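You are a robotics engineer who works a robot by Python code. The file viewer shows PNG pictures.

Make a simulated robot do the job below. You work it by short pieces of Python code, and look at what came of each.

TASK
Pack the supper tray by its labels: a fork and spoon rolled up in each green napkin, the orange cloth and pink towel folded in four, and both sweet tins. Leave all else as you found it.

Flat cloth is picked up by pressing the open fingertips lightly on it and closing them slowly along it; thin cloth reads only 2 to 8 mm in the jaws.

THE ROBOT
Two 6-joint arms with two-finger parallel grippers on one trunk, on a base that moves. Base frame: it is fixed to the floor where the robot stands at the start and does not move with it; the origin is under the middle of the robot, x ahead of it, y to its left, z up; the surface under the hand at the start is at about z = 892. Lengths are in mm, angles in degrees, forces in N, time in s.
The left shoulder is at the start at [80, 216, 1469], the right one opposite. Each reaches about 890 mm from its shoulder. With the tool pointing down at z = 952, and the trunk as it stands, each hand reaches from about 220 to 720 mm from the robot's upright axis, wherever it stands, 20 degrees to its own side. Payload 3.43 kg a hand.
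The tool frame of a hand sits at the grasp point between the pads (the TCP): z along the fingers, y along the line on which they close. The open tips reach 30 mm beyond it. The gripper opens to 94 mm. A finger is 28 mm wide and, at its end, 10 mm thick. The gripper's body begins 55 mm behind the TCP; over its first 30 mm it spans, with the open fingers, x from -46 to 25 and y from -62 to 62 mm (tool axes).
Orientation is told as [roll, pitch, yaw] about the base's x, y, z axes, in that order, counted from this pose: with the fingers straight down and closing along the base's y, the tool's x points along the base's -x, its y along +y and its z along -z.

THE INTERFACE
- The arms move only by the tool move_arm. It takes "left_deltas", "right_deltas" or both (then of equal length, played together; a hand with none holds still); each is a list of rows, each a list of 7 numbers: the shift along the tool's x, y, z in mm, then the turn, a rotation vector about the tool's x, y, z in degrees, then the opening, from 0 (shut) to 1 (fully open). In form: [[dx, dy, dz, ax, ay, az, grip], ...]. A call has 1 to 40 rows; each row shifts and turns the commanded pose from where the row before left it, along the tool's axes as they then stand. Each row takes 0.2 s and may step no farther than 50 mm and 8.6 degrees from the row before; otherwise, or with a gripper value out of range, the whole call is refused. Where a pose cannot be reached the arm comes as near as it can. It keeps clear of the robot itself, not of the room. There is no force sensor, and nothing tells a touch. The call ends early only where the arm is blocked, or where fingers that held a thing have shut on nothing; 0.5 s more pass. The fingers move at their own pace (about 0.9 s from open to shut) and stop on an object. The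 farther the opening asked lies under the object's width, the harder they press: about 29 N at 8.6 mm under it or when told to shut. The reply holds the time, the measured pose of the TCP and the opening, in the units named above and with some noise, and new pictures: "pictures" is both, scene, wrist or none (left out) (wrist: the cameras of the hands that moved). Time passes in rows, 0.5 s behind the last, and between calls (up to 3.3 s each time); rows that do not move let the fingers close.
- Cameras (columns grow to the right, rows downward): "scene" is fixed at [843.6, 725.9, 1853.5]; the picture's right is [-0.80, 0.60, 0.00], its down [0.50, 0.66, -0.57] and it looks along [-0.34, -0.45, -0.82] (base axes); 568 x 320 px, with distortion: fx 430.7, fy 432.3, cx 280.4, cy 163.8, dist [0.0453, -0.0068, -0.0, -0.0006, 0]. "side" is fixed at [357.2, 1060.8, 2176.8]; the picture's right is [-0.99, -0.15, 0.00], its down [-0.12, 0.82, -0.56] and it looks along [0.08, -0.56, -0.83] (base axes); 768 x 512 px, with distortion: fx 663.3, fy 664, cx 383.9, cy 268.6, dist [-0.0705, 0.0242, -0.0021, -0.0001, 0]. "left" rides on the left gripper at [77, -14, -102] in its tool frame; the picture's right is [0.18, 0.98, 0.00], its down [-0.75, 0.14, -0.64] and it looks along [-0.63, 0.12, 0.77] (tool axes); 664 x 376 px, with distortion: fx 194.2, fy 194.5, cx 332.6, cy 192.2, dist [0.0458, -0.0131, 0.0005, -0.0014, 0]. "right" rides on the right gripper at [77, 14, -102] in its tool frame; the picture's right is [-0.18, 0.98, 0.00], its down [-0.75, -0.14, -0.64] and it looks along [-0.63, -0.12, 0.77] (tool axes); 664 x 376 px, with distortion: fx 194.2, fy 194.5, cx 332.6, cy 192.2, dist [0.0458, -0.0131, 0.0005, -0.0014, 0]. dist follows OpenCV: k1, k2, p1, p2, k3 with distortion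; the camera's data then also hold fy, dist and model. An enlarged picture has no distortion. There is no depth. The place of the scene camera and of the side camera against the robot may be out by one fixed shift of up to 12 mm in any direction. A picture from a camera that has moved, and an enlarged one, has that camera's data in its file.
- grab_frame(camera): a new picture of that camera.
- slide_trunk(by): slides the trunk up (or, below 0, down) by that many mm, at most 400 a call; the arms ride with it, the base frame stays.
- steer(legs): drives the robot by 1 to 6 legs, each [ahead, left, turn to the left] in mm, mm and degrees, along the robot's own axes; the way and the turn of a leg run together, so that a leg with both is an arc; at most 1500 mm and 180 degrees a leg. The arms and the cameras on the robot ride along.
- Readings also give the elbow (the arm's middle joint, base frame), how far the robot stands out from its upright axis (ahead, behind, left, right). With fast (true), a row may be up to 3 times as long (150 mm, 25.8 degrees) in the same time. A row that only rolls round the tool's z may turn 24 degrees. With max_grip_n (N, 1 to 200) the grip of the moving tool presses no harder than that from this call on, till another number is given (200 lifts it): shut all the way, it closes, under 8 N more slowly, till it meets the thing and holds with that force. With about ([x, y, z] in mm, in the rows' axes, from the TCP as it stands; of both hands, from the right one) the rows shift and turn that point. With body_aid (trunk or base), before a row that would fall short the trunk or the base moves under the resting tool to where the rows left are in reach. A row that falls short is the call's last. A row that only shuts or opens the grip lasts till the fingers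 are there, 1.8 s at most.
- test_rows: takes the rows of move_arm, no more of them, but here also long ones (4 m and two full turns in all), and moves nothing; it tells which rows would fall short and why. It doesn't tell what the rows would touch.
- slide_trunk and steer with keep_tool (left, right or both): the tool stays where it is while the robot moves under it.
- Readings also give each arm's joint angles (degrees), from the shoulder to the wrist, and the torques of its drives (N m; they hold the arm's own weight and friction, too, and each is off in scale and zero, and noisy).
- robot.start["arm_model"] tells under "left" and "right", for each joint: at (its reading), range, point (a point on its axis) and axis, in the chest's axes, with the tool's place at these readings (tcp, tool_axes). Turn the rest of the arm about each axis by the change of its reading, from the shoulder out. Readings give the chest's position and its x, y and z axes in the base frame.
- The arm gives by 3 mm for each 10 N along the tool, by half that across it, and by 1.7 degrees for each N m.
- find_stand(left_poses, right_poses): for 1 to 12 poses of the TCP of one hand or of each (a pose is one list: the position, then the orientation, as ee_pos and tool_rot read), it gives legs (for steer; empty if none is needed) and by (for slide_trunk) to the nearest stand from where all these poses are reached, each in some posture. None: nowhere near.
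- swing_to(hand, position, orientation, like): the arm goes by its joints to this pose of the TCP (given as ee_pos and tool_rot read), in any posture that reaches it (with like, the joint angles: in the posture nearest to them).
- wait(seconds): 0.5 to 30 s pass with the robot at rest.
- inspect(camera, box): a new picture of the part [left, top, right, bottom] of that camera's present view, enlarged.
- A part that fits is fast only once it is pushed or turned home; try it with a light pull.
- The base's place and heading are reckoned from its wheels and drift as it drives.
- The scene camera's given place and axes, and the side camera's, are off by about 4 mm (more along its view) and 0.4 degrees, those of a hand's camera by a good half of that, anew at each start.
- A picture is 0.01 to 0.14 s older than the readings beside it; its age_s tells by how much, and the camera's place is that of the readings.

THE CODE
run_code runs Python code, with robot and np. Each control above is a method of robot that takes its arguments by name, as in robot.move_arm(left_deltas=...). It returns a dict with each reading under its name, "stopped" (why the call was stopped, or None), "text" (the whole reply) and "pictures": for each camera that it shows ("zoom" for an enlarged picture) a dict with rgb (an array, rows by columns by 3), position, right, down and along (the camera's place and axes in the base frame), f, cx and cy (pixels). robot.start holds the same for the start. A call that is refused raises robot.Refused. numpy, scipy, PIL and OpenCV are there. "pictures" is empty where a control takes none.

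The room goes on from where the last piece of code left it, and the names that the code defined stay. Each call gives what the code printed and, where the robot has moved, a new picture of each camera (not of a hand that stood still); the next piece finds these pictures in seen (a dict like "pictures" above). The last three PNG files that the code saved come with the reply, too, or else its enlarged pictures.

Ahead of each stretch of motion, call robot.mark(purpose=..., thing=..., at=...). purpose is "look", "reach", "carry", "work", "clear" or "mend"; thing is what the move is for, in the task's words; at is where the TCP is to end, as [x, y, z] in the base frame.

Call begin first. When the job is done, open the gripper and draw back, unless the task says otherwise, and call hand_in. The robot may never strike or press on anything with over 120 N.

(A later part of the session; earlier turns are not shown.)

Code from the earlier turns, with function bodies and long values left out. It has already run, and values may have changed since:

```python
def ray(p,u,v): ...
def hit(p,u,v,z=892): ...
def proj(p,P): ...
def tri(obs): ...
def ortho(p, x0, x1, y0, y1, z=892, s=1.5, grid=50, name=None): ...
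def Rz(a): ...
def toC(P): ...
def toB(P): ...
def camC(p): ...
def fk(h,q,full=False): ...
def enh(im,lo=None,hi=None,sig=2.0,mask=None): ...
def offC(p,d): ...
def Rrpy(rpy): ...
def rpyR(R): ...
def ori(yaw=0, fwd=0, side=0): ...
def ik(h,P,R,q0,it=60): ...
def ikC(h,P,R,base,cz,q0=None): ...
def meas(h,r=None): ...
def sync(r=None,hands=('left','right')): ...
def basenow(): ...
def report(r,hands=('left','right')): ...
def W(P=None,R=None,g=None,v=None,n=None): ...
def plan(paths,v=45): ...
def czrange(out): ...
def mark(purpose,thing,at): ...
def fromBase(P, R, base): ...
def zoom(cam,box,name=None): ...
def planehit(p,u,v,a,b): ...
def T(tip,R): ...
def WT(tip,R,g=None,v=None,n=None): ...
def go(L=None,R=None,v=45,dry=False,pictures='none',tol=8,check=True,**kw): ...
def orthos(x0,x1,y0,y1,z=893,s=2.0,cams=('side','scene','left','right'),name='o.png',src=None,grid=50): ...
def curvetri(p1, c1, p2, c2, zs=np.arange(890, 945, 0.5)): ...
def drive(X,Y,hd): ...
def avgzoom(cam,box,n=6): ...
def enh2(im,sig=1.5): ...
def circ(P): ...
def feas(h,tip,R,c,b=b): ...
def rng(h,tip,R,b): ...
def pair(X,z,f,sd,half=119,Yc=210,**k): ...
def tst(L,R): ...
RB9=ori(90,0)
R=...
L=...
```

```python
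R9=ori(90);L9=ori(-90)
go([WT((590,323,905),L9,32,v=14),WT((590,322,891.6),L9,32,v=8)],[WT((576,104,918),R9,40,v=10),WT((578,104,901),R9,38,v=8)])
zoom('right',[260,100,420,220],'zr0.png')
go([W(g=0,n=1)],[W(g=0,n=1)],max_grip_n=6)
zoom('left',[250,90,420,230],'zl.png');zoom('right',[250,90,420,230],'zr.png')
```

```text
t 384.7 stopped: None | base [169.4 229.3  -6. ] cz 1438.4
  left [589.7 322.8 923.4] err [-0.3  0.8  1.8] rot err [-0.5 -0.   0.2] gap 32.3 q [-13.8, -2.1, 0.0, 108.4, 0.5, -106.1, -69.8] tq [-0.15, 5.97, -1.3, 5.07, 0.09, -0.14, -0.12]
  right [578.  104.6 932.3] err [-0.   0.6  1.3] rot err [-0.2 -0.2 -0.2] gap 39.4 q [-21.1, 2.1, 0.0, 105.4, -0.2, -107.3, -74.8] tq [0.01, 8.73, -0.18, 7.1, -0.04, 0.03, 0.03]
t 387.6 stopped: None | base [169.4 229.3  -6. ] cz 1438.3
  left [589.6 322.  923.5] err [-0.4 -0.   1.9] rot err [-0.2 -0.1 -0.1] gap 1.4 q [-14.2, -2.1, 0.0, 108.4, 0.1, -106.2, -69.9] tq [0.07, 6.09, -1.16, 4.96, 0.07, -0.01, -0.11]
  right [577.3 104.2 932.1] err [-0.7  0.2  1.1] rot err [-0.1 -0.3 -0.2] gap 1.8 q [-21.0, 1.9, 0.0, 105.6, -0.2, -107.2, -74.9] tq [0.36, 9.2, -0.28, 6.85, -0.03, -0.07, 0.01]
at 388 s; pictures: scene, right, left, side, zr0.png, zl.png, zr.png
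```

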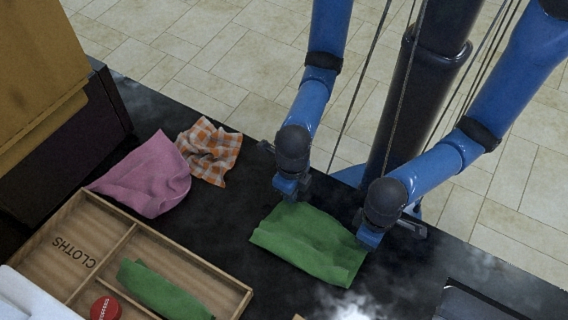

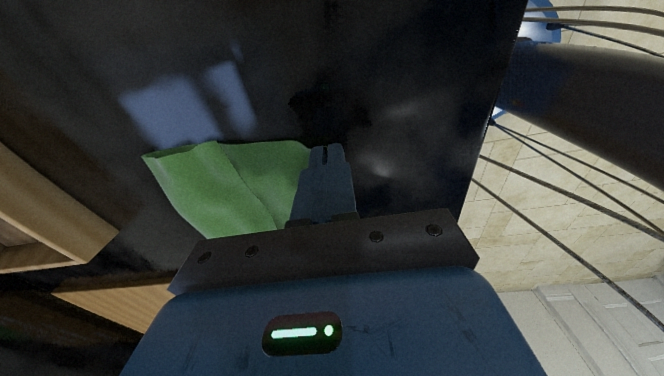

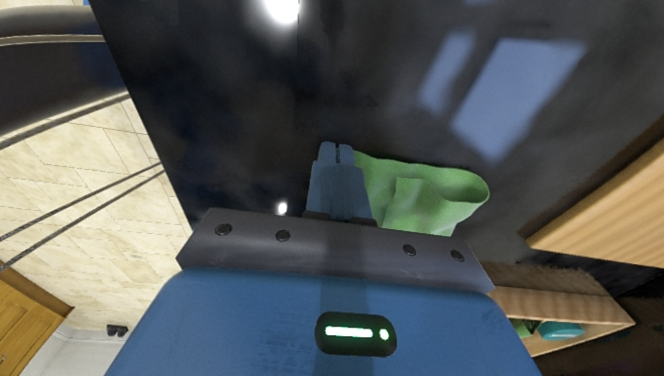

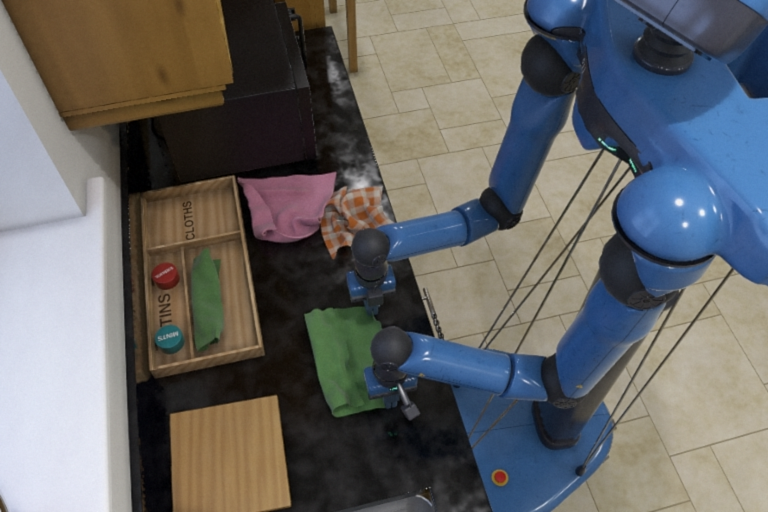

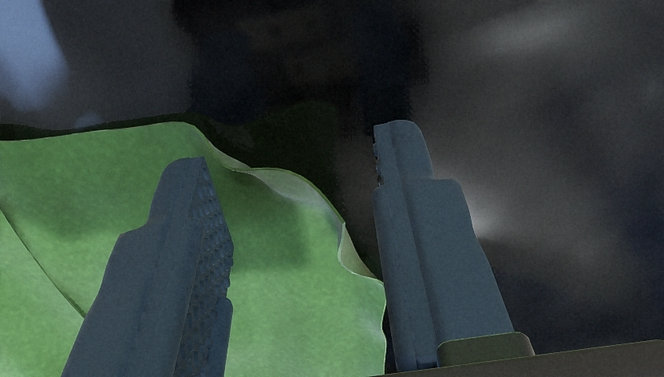

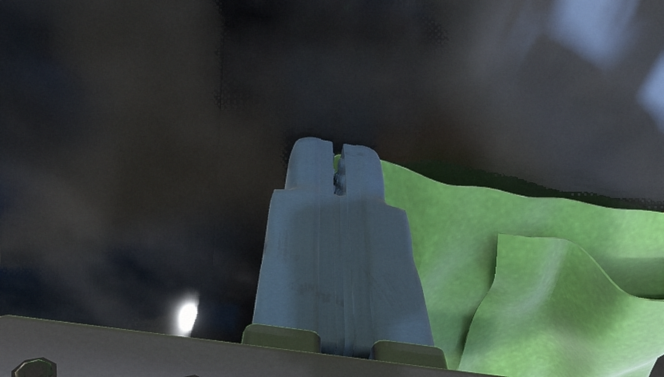

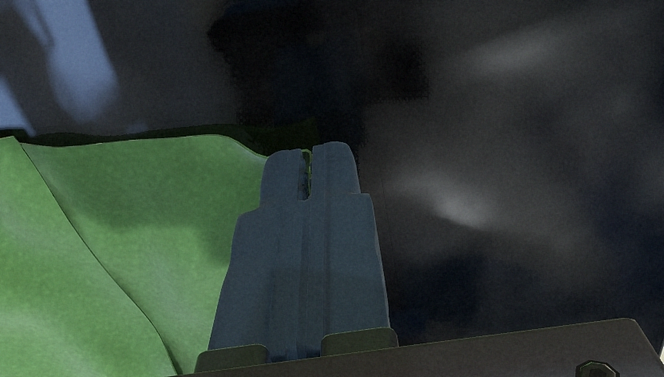

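```python
mark('work','second green napkin',(750,208,940))
def LR(l,r,f,**k): return WT(l,ori(-90,f),**k),WT(r,ori(90,f),**k)
pts=[LR((604,322,924),(591,103,932),6,v=20),LR((638,321,956),(630,100,968),6,v=25),LR((682,320,963),(683,98,974),0,v=25),LR((718,319,943),(726,97,949),-8,v=22),LR((738,318,914),(748,96,914),-14,v=16)]
L=[p[0] for p in pts];R=[p[1] for p in pts]
print(tst(L,R));go(L,R,max_grip_n=25)
orthos(620,800,50,360,905,3.4,cams=('side','scene'),grid=20,name='o7.png')
zoom('left',[200,80,440,230],'zl.png');zoom('right',[220,80,460,230],'zr.png')
```

```text
every row is in reach
t 391.2 stopped: None | base [169.4 229.2  -6. ] cz 1438.3
  left [744.8 318.3 943.7] err [-0.5  0.3  0.6] rot err [-0.3 -0.   0.1] gap 1.3 q [-6.9, 30.8, 0.0, 65.2, 3.6, -109.6, -76.2] tq [0.21, 15.77, -1.15, 6.07, 0.13, -0.37, -0.07]
  right [754.7  96.6 943.8] err [-0.6  0.6  0.7] rot err [ 0.   0.1 -0.2] gap 1.8 q [-14.4, 42.0, 0.0, 45.5, 2.1, -101.4, -81.3] tq [0.06, 19.9, -0.21, 6.92, -0.03, -0.43, 0.04]
at 391 s; pictures: scene, right, left, side, zl.png, zr.png
```

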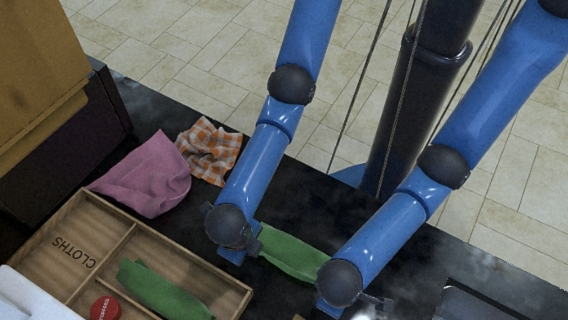

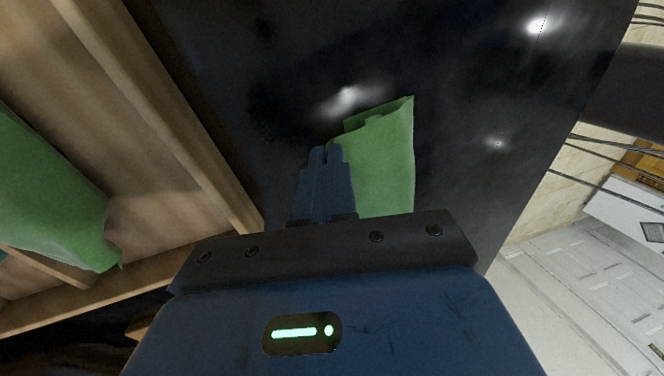

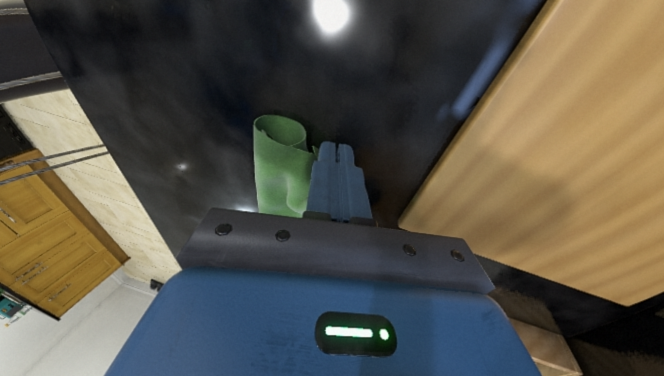

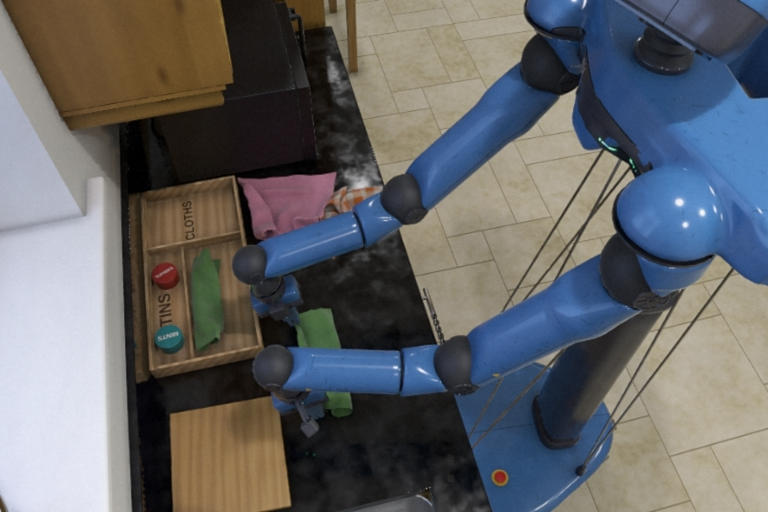

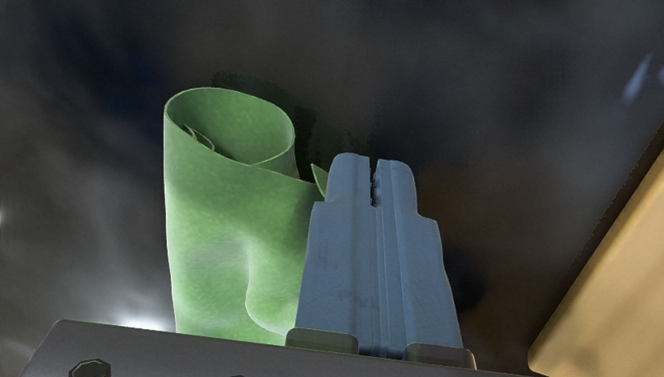

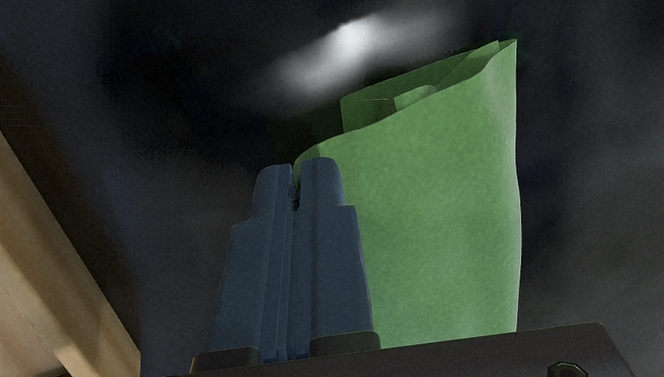

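View /workdir/runs/start0/o7.png

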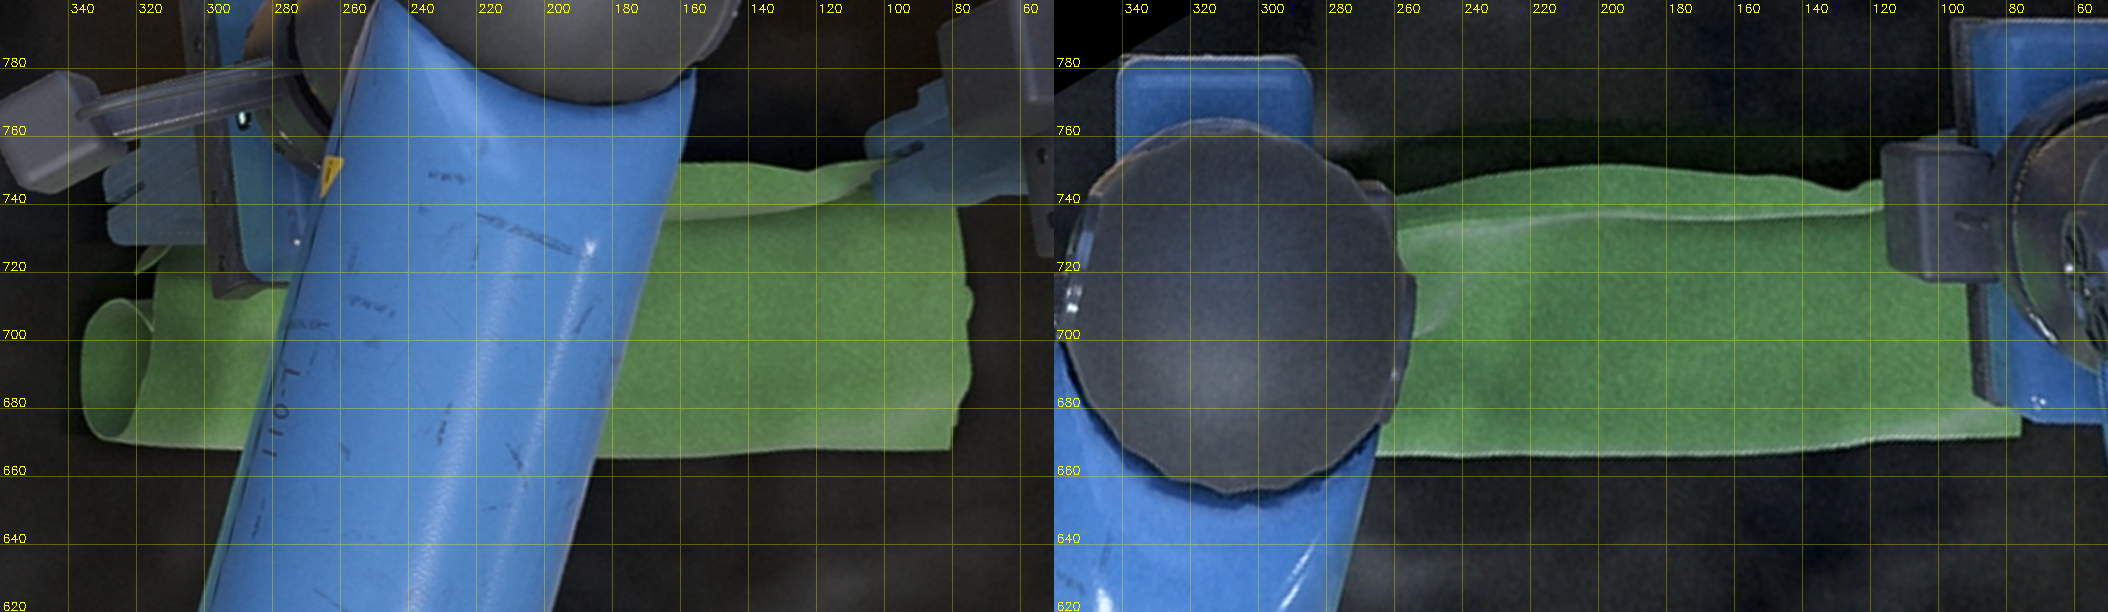

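```python
pts=[LR((750,318,907),(759,96,907),-14,v=7),LR((753,319,908),(762,95,908),-14,g=14,n=2),LR((763,324,926),(769,90,926),-10,g=22,v=12),LR((740,328,950),(745,82,950),-3,g=50,v=22),LR((700,322,946),(703,84,946),0,g=64,v=25)]
L=[p[0] for p in pts];R=[p[1] for p in pts]
print(tst(L,R));go(L,R)
orthos(620,800,50,360,903,3.4,cams=('side','scene','left','right'),grid=20,name='o7.png')
zoom('left',[250,80,440,220],'zl.png');zoom('right',[230,80,420,220],'zr.png')
```

```text
every row is in reach
t 393.9 stopped: None | base [169.3 229.3  -6. ] cz 1438.3
  left [699.3 322.7 976.1] err [-0.7  0.7  0.1] rot err [-0.2  0.1  0.1] gap 63.8 q [-9.2, 15.8, 0.0, 95.6, 0.2, -111.5, -74.6] tq [0.38, 12.74, -0.95, 5.6, 0.18, -0.17, -0.04]
  right [703.   84.3 976.6] err [-0.   0.3  0.6] rot err [ 0.1  0.1 -0.2] gap 63.8 q [-14.8, 22.0, 0.0, 86.6, 0.1, -108.6, -81.0] tq [0.52, 15.92, -0.19, 6.55, -0.06, -0.07, 0.0]
at 394 s; pictures: scene, right, left, side, zl.png, zr.png
```

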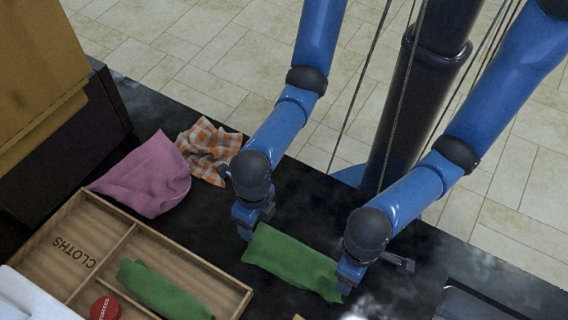

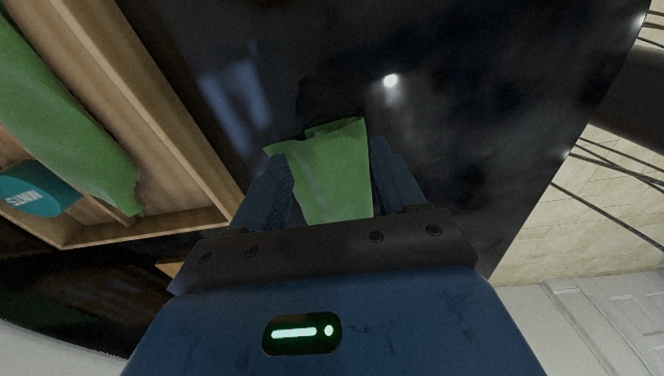

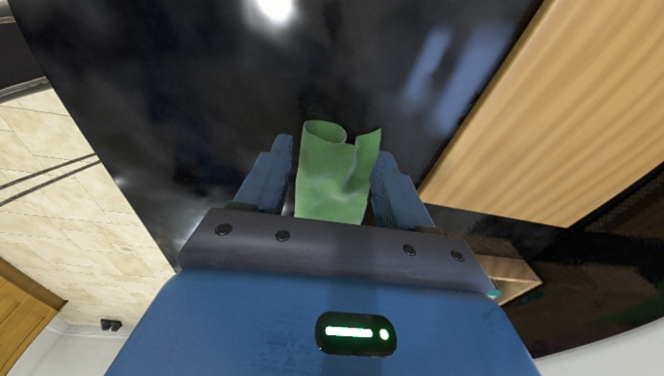

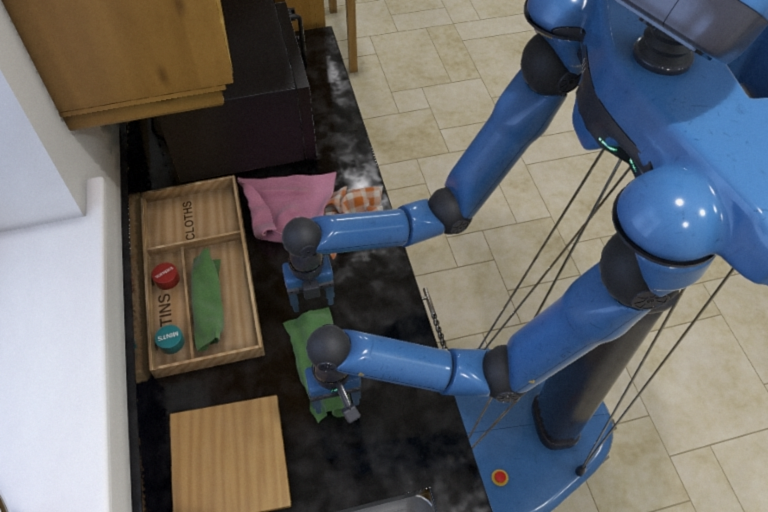

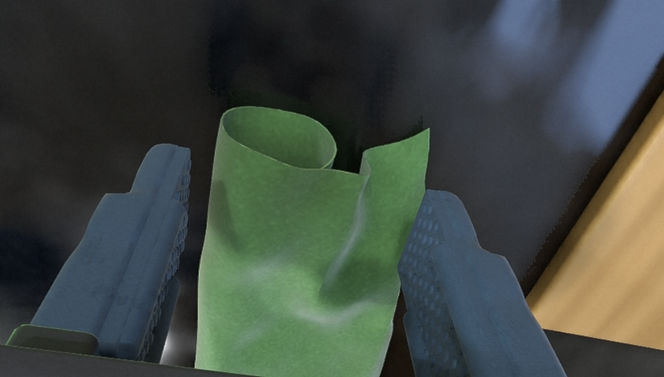

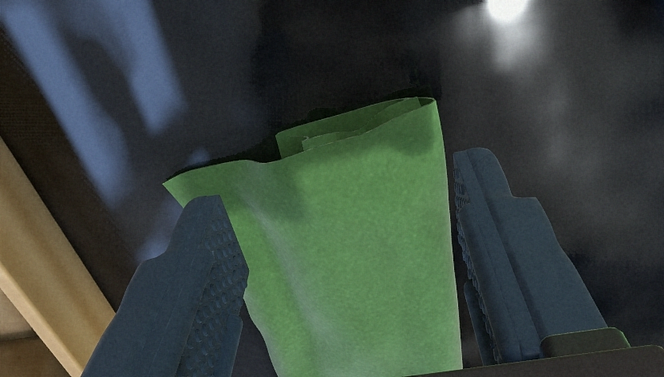

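View /workdir/runs/start0/o7.png

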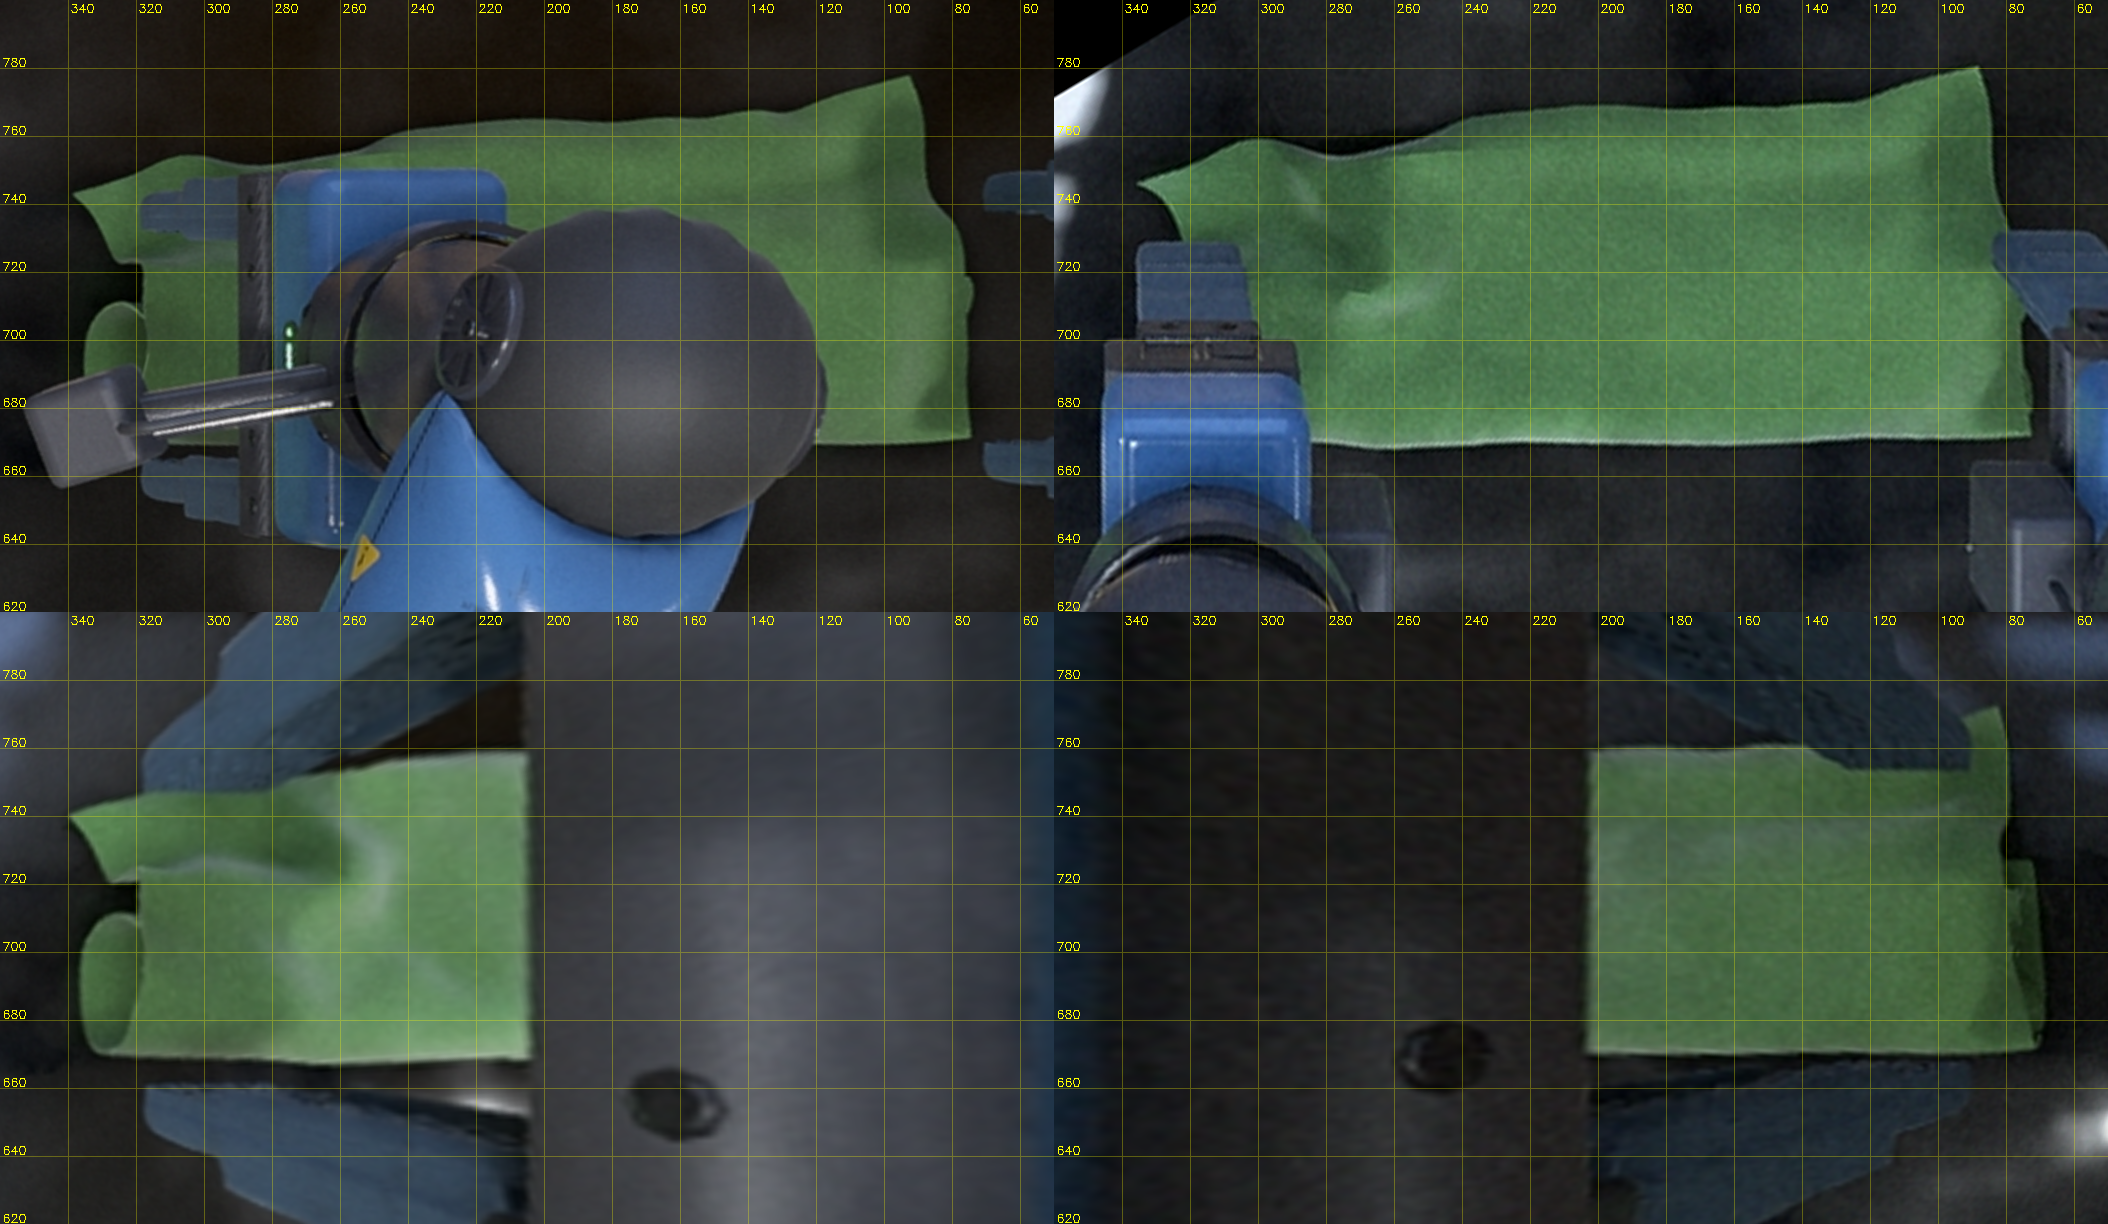

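```python
mark('reach','second napkin roll',(696,200,922))
pts=[LR((692,319,920),(699,80,920),0,g=62,v=18),LR((692,319,892.5),(699,80,892.4),0,g=62,v=10)]
go([p[0] for p in pts],[p[1] for p in pts])
go([W(g=0,n=1)],[W(g=0,n=1)],max_grip_n=15)
orthos(620,800,50,360,903,3.4,cams=('side','scene'),grid=20,name='o7.png')
zoom('left',[250,80,440,220],'zl.png');zoom('right',[230,80,420,220],'zr.png')
```

```text
t 395.4 stopped: None | base [169.4 229.3  -6. ] cz 1438.4
  left [691.5 319.5 923.5] err [-0.5  0.5  1. ] rot err [-0.2  0.1  0.1] gap 63.7 q [-9.8, 13.3, 0.0, 89.5, 0.2, -102.8, -74.0] tq [-0.28, 10.92, -0.89, 5.35, 0.09, -0.03, -0.1]
  right [698.6  80.4 923.8] err [-0.4  0.4  1.4] rot err [ 0.1  0.1 -0.2] gap 61.0 q [-14.3, 20.1, 0.0, 79.8, 0.1, -100.0, -81.4] tq [-0.04, 14.34, -0.13, 6.85, -0.05, -0.13, 0.05]
t 398.8 stopped: None | base [169.4 229.3  -6. ] cz 1438.3
  left [691.5 319.5 923.4] err [-0.5  0.5  0.9] rot err [-0.3 -0.2 -0.3] gap 7.5 q [-9.8, 13.2, 0.0, 89.7, 0.2, -102.6, -74.4] tq [0.17, 10.32, -1.13, 4.94, 0.07, -0.04, -0.08]
  right [698.5  80.3 924.2] err [-0.5  0.3  1.8] rot err [ 0.2 -0.  -0.2] gap 5.9 q [-14.3, 20.0, 0.0, 80.0, 0.2, -100.0, -81.5] tq [0.34, 13.7, -0.19, 6.22, -0.03, -0.04, 0.01]
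at 399 s; pictures: scene, right, left, side, zl.png, zr.png
```

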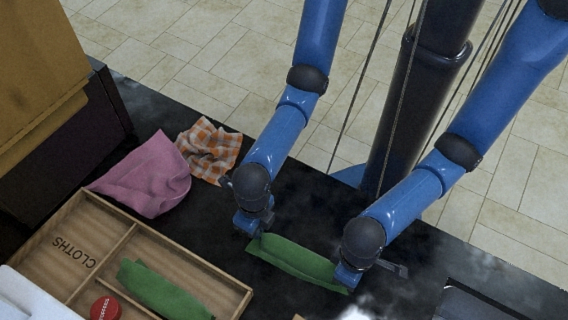

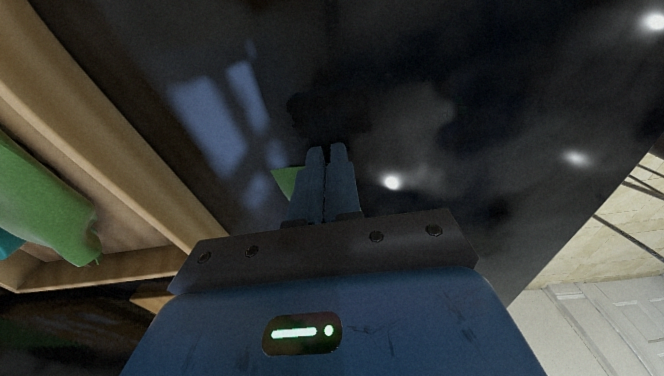

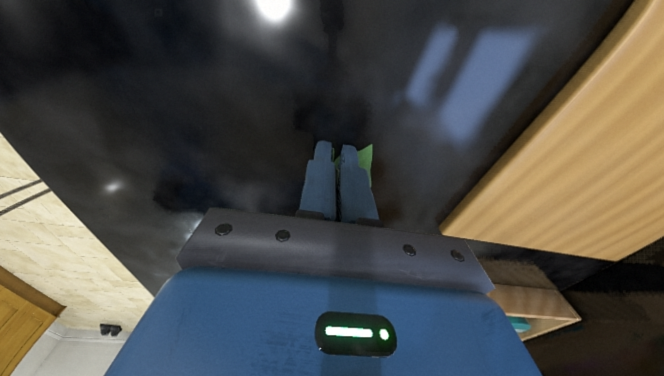

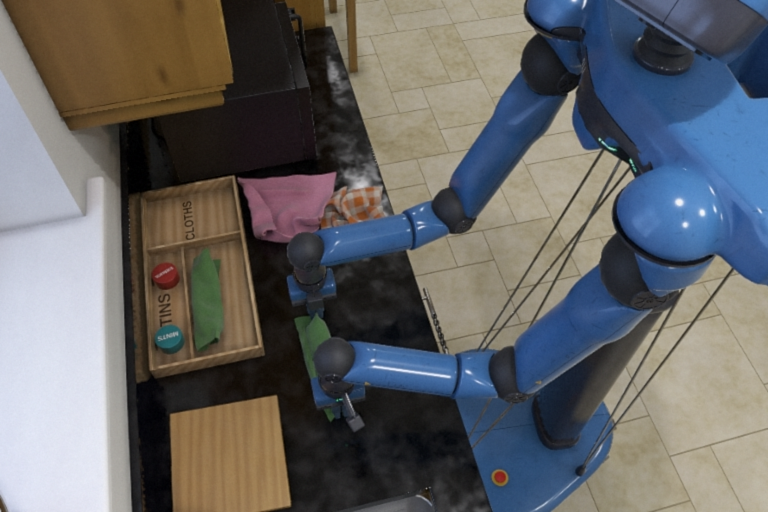

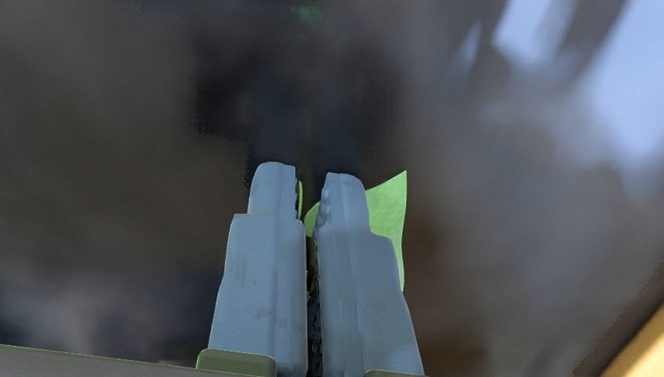

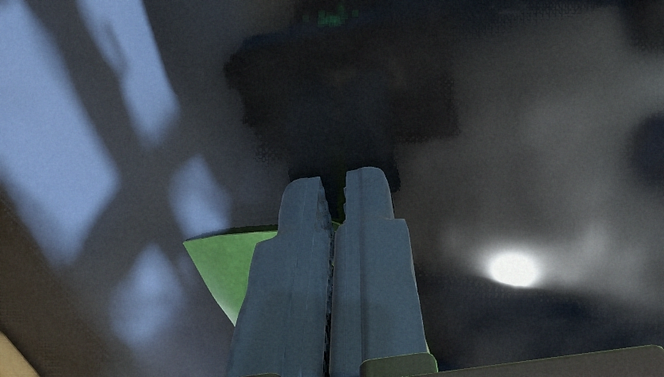

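View /workdir/runs/start0/o7.png

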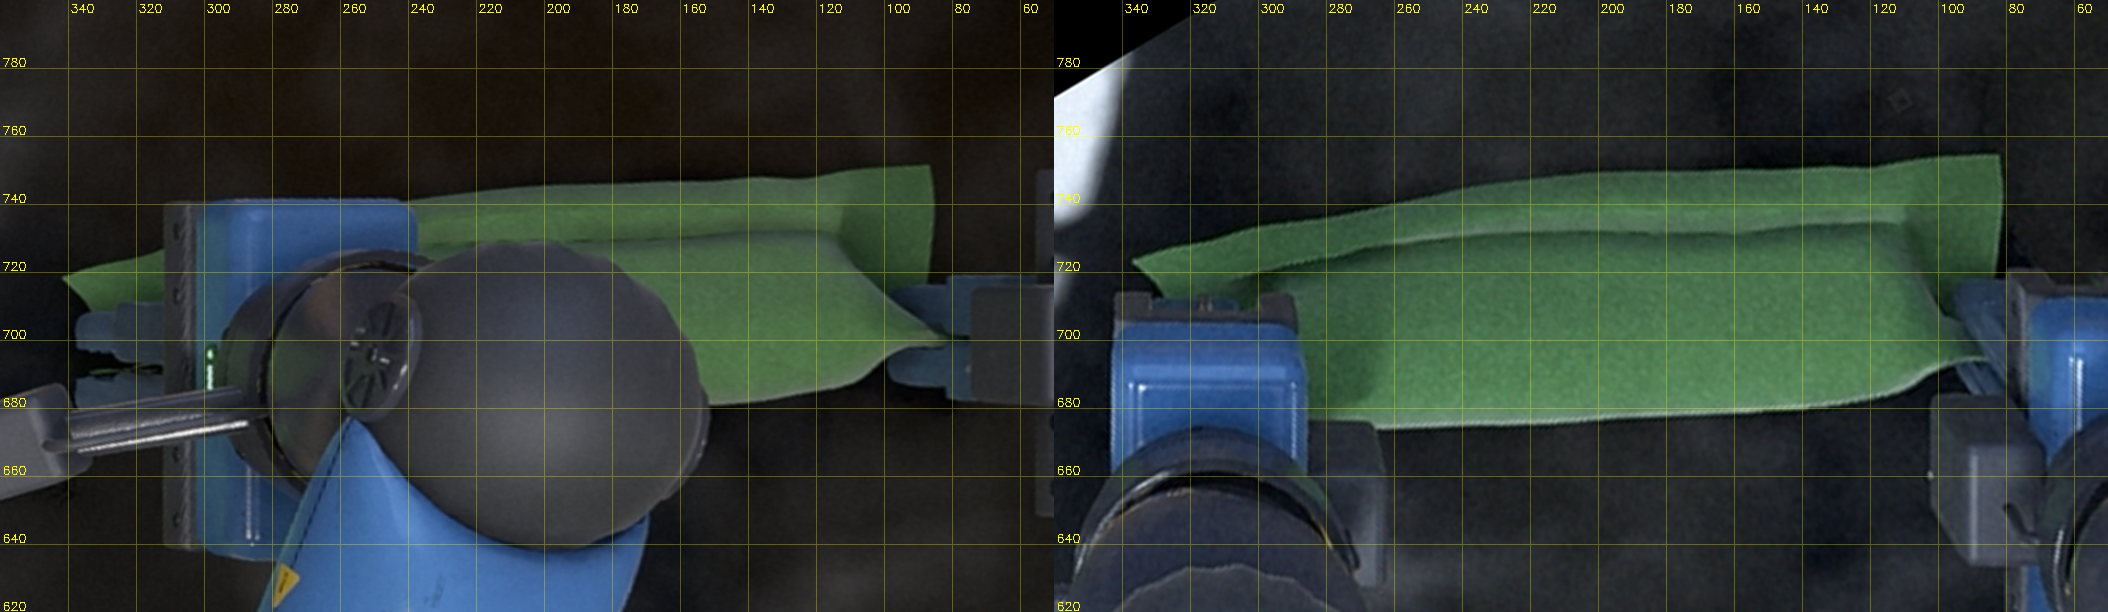

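```python
orthos(810,1000,-190,180,905,3,cams=('side','scene'),grid=20,name='o8.png')
b,cz=basenow()
for f in (0,10,20,25):
  for h,Y,s in (('left',113,-1),('right',-126,1)):
    print(f,h,[rng(h,(X,Y,z),ori(90*s,f),b) for X,z in ((800,985),(870,950),(872,908))])
```

```text
0 left [(1300, 1510), (1160, 1250), (1160, 1190)]
0 right [(1350, 1510), (1170, 1370), (1160, 1320)]
10 left [(1280, 1510), (1160, 1410), (1160, 1360)]
10 right [(1320, 1510), (1180, 1470), (1160, 1430)]
20 left [(1240, 1510), (1160, 1470), (1160, 1430)]
20 right [(1270, 1510), (1160, 1510), (1160, 1490)]
25 left [(1220, 1510), (1160, 1500), (1160, 1450)]
25 right [(1240, 1510), (1160, 1510), (1160, 1510)]
at 399 s; pictures: none, as the robot has not moved
```

View /workdir/runs/start0/o8.png

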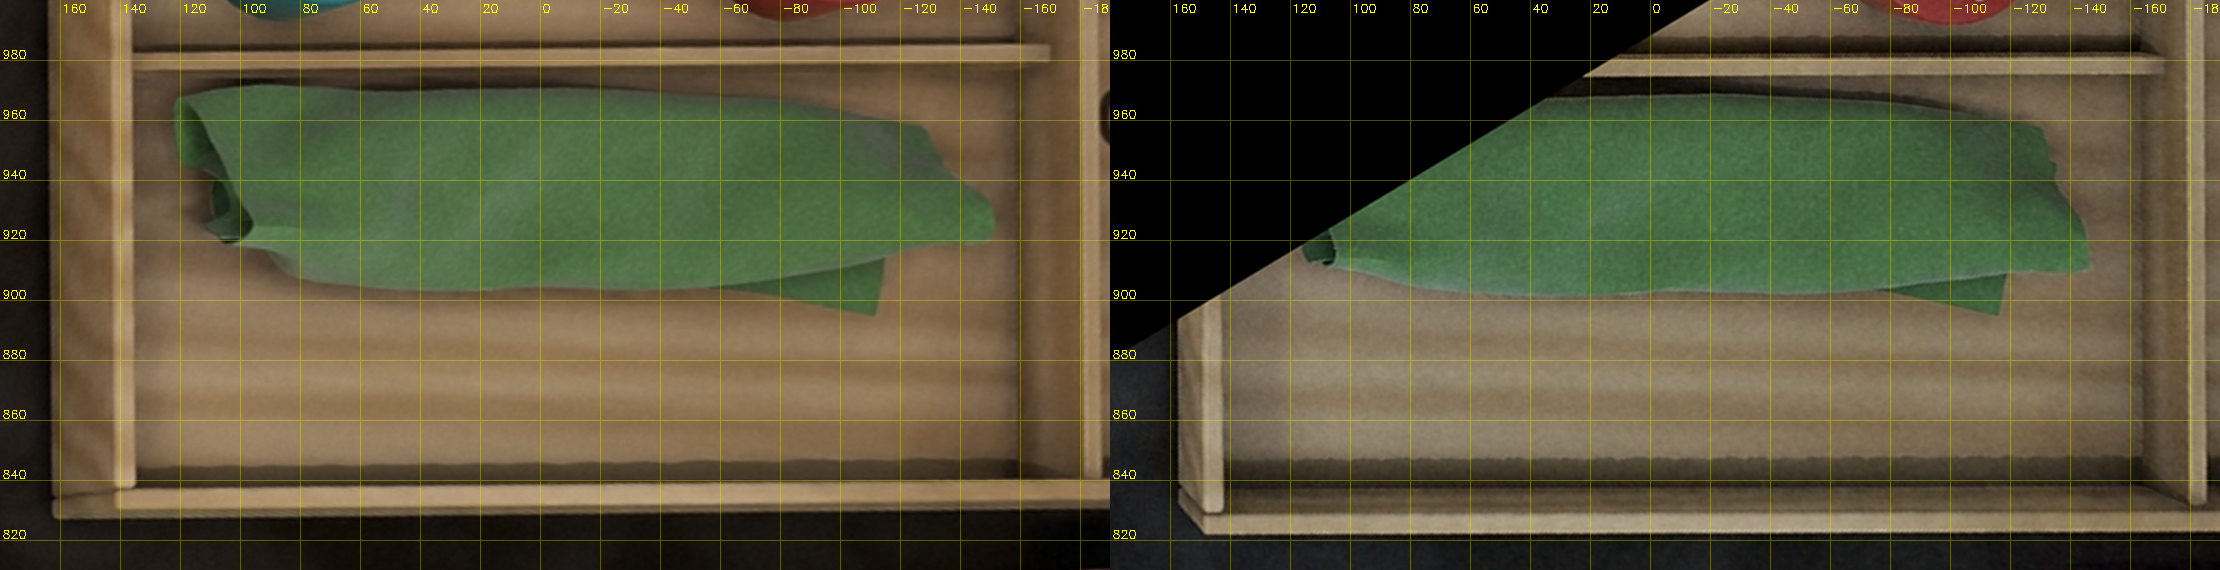

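```python
orthos(430,850,-390,-30,900,2.8,cams=('side','scene'),grid=20,name='o9.png')
zs=zoom('side',[230,160,410,270],'zs.png');zc=zoom('scene',[80,105,255,228],'zc.png')
```

```text
at 399 s; pictures: zs.png, zc.png
```

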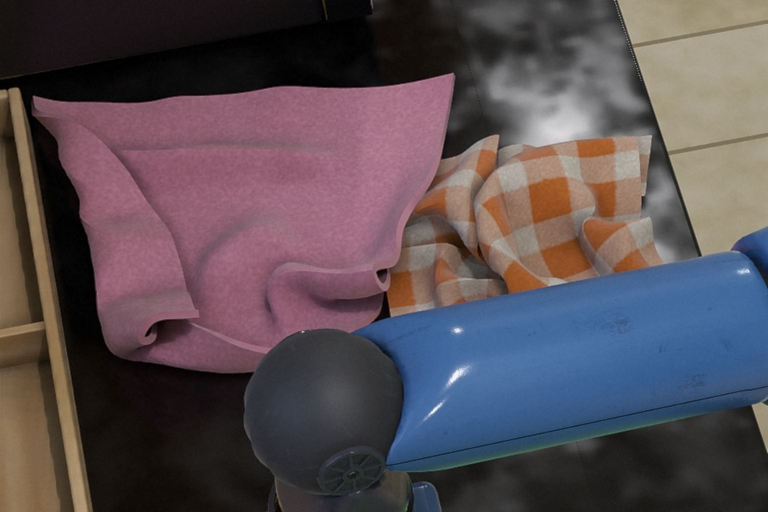

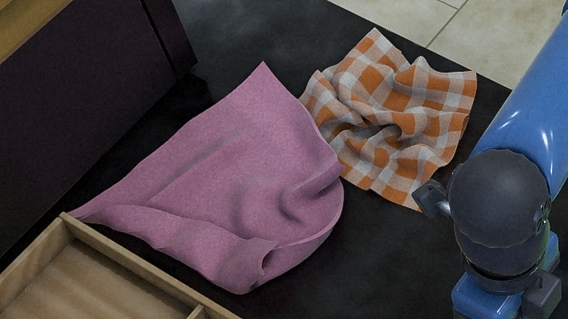

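View /workdir/runs/start0/o9.png

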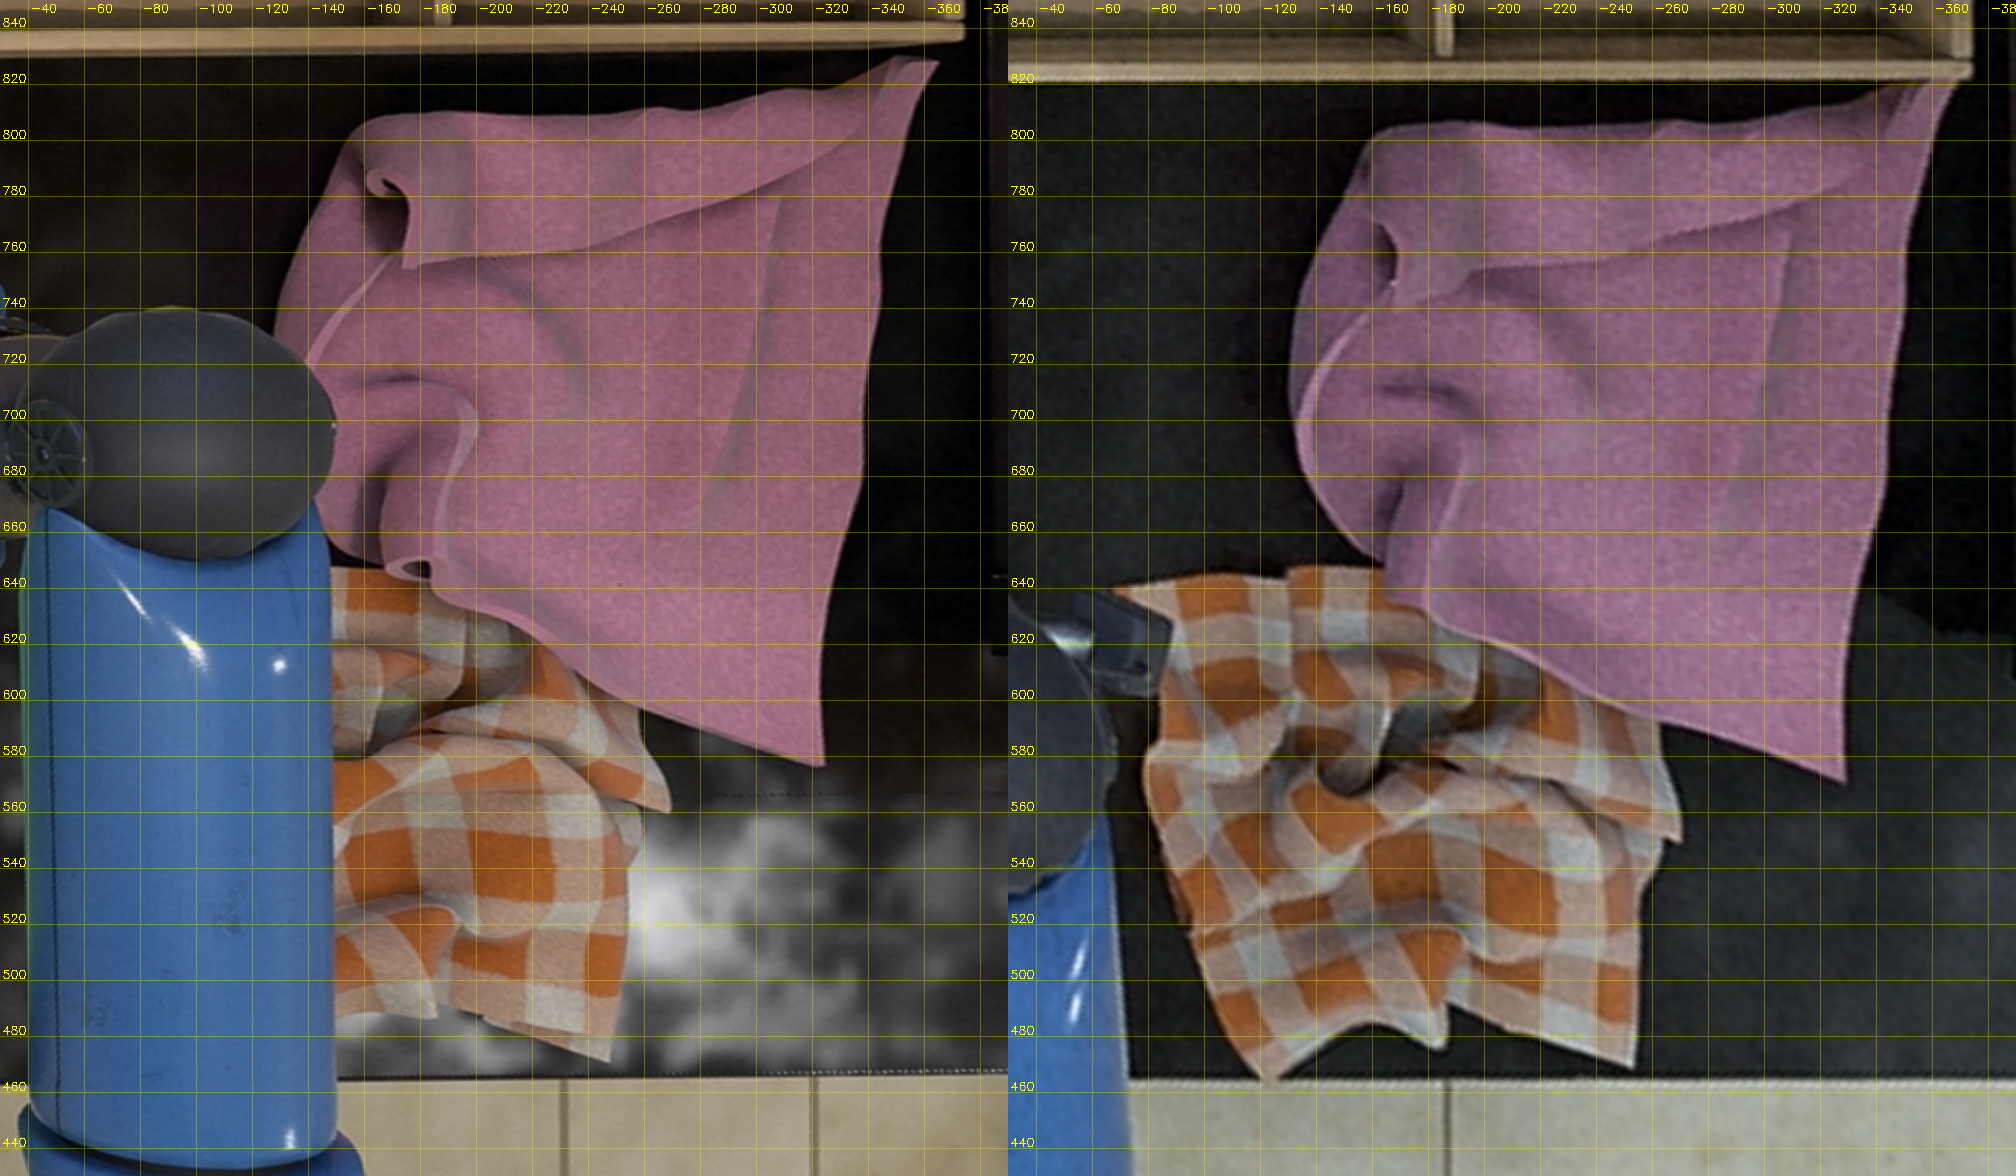

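```python
mark('carry','second napkin roll',(868,-5,938))
pts=[LR((692,319,912),(697,80,912),2,v=10),LR((700,317,950),(702,78,950),8,v=16)]
go([p[0] for p in pts],[p[1] for p in pts])
zl=zoom('left',[250,80,440,220],'zl.png');zr=zoom('right',[230,80,420,220],'zr.png');zc=zoom('scene',[225,195,375,310],'zc.png')
```

```text
t 400.3 stopped: None | base [169.4 229.2  -6. ] cz 1438.3
  left [695.3 318.  979.8] err [-0.6  1.   0.1] rot err [-0.2  0.2 -0.1] gap 7.4 q [-11.0, 11.4, 0.0, 102.0, -2.2, -105.9, -73.8] tq [-0.46, 11.53, -0.76, 6.35, 0.09, 0.06, 0.02]
  right [697.5  78.5 981. ] err [-0.3  0.5  1.3] rot err [-0.2  0.  -0.2] gap 5.4 q [-14.8, 16.6, 0.0, 94.9, -1.5, -103.7, -81.5] tq [0.3, 14.87, -0.08, 6.85, 0.09, 0.11, 0.01]
at 400 s; pictures: scene, right, left, side, zl.png, zr.png, zc.png
```

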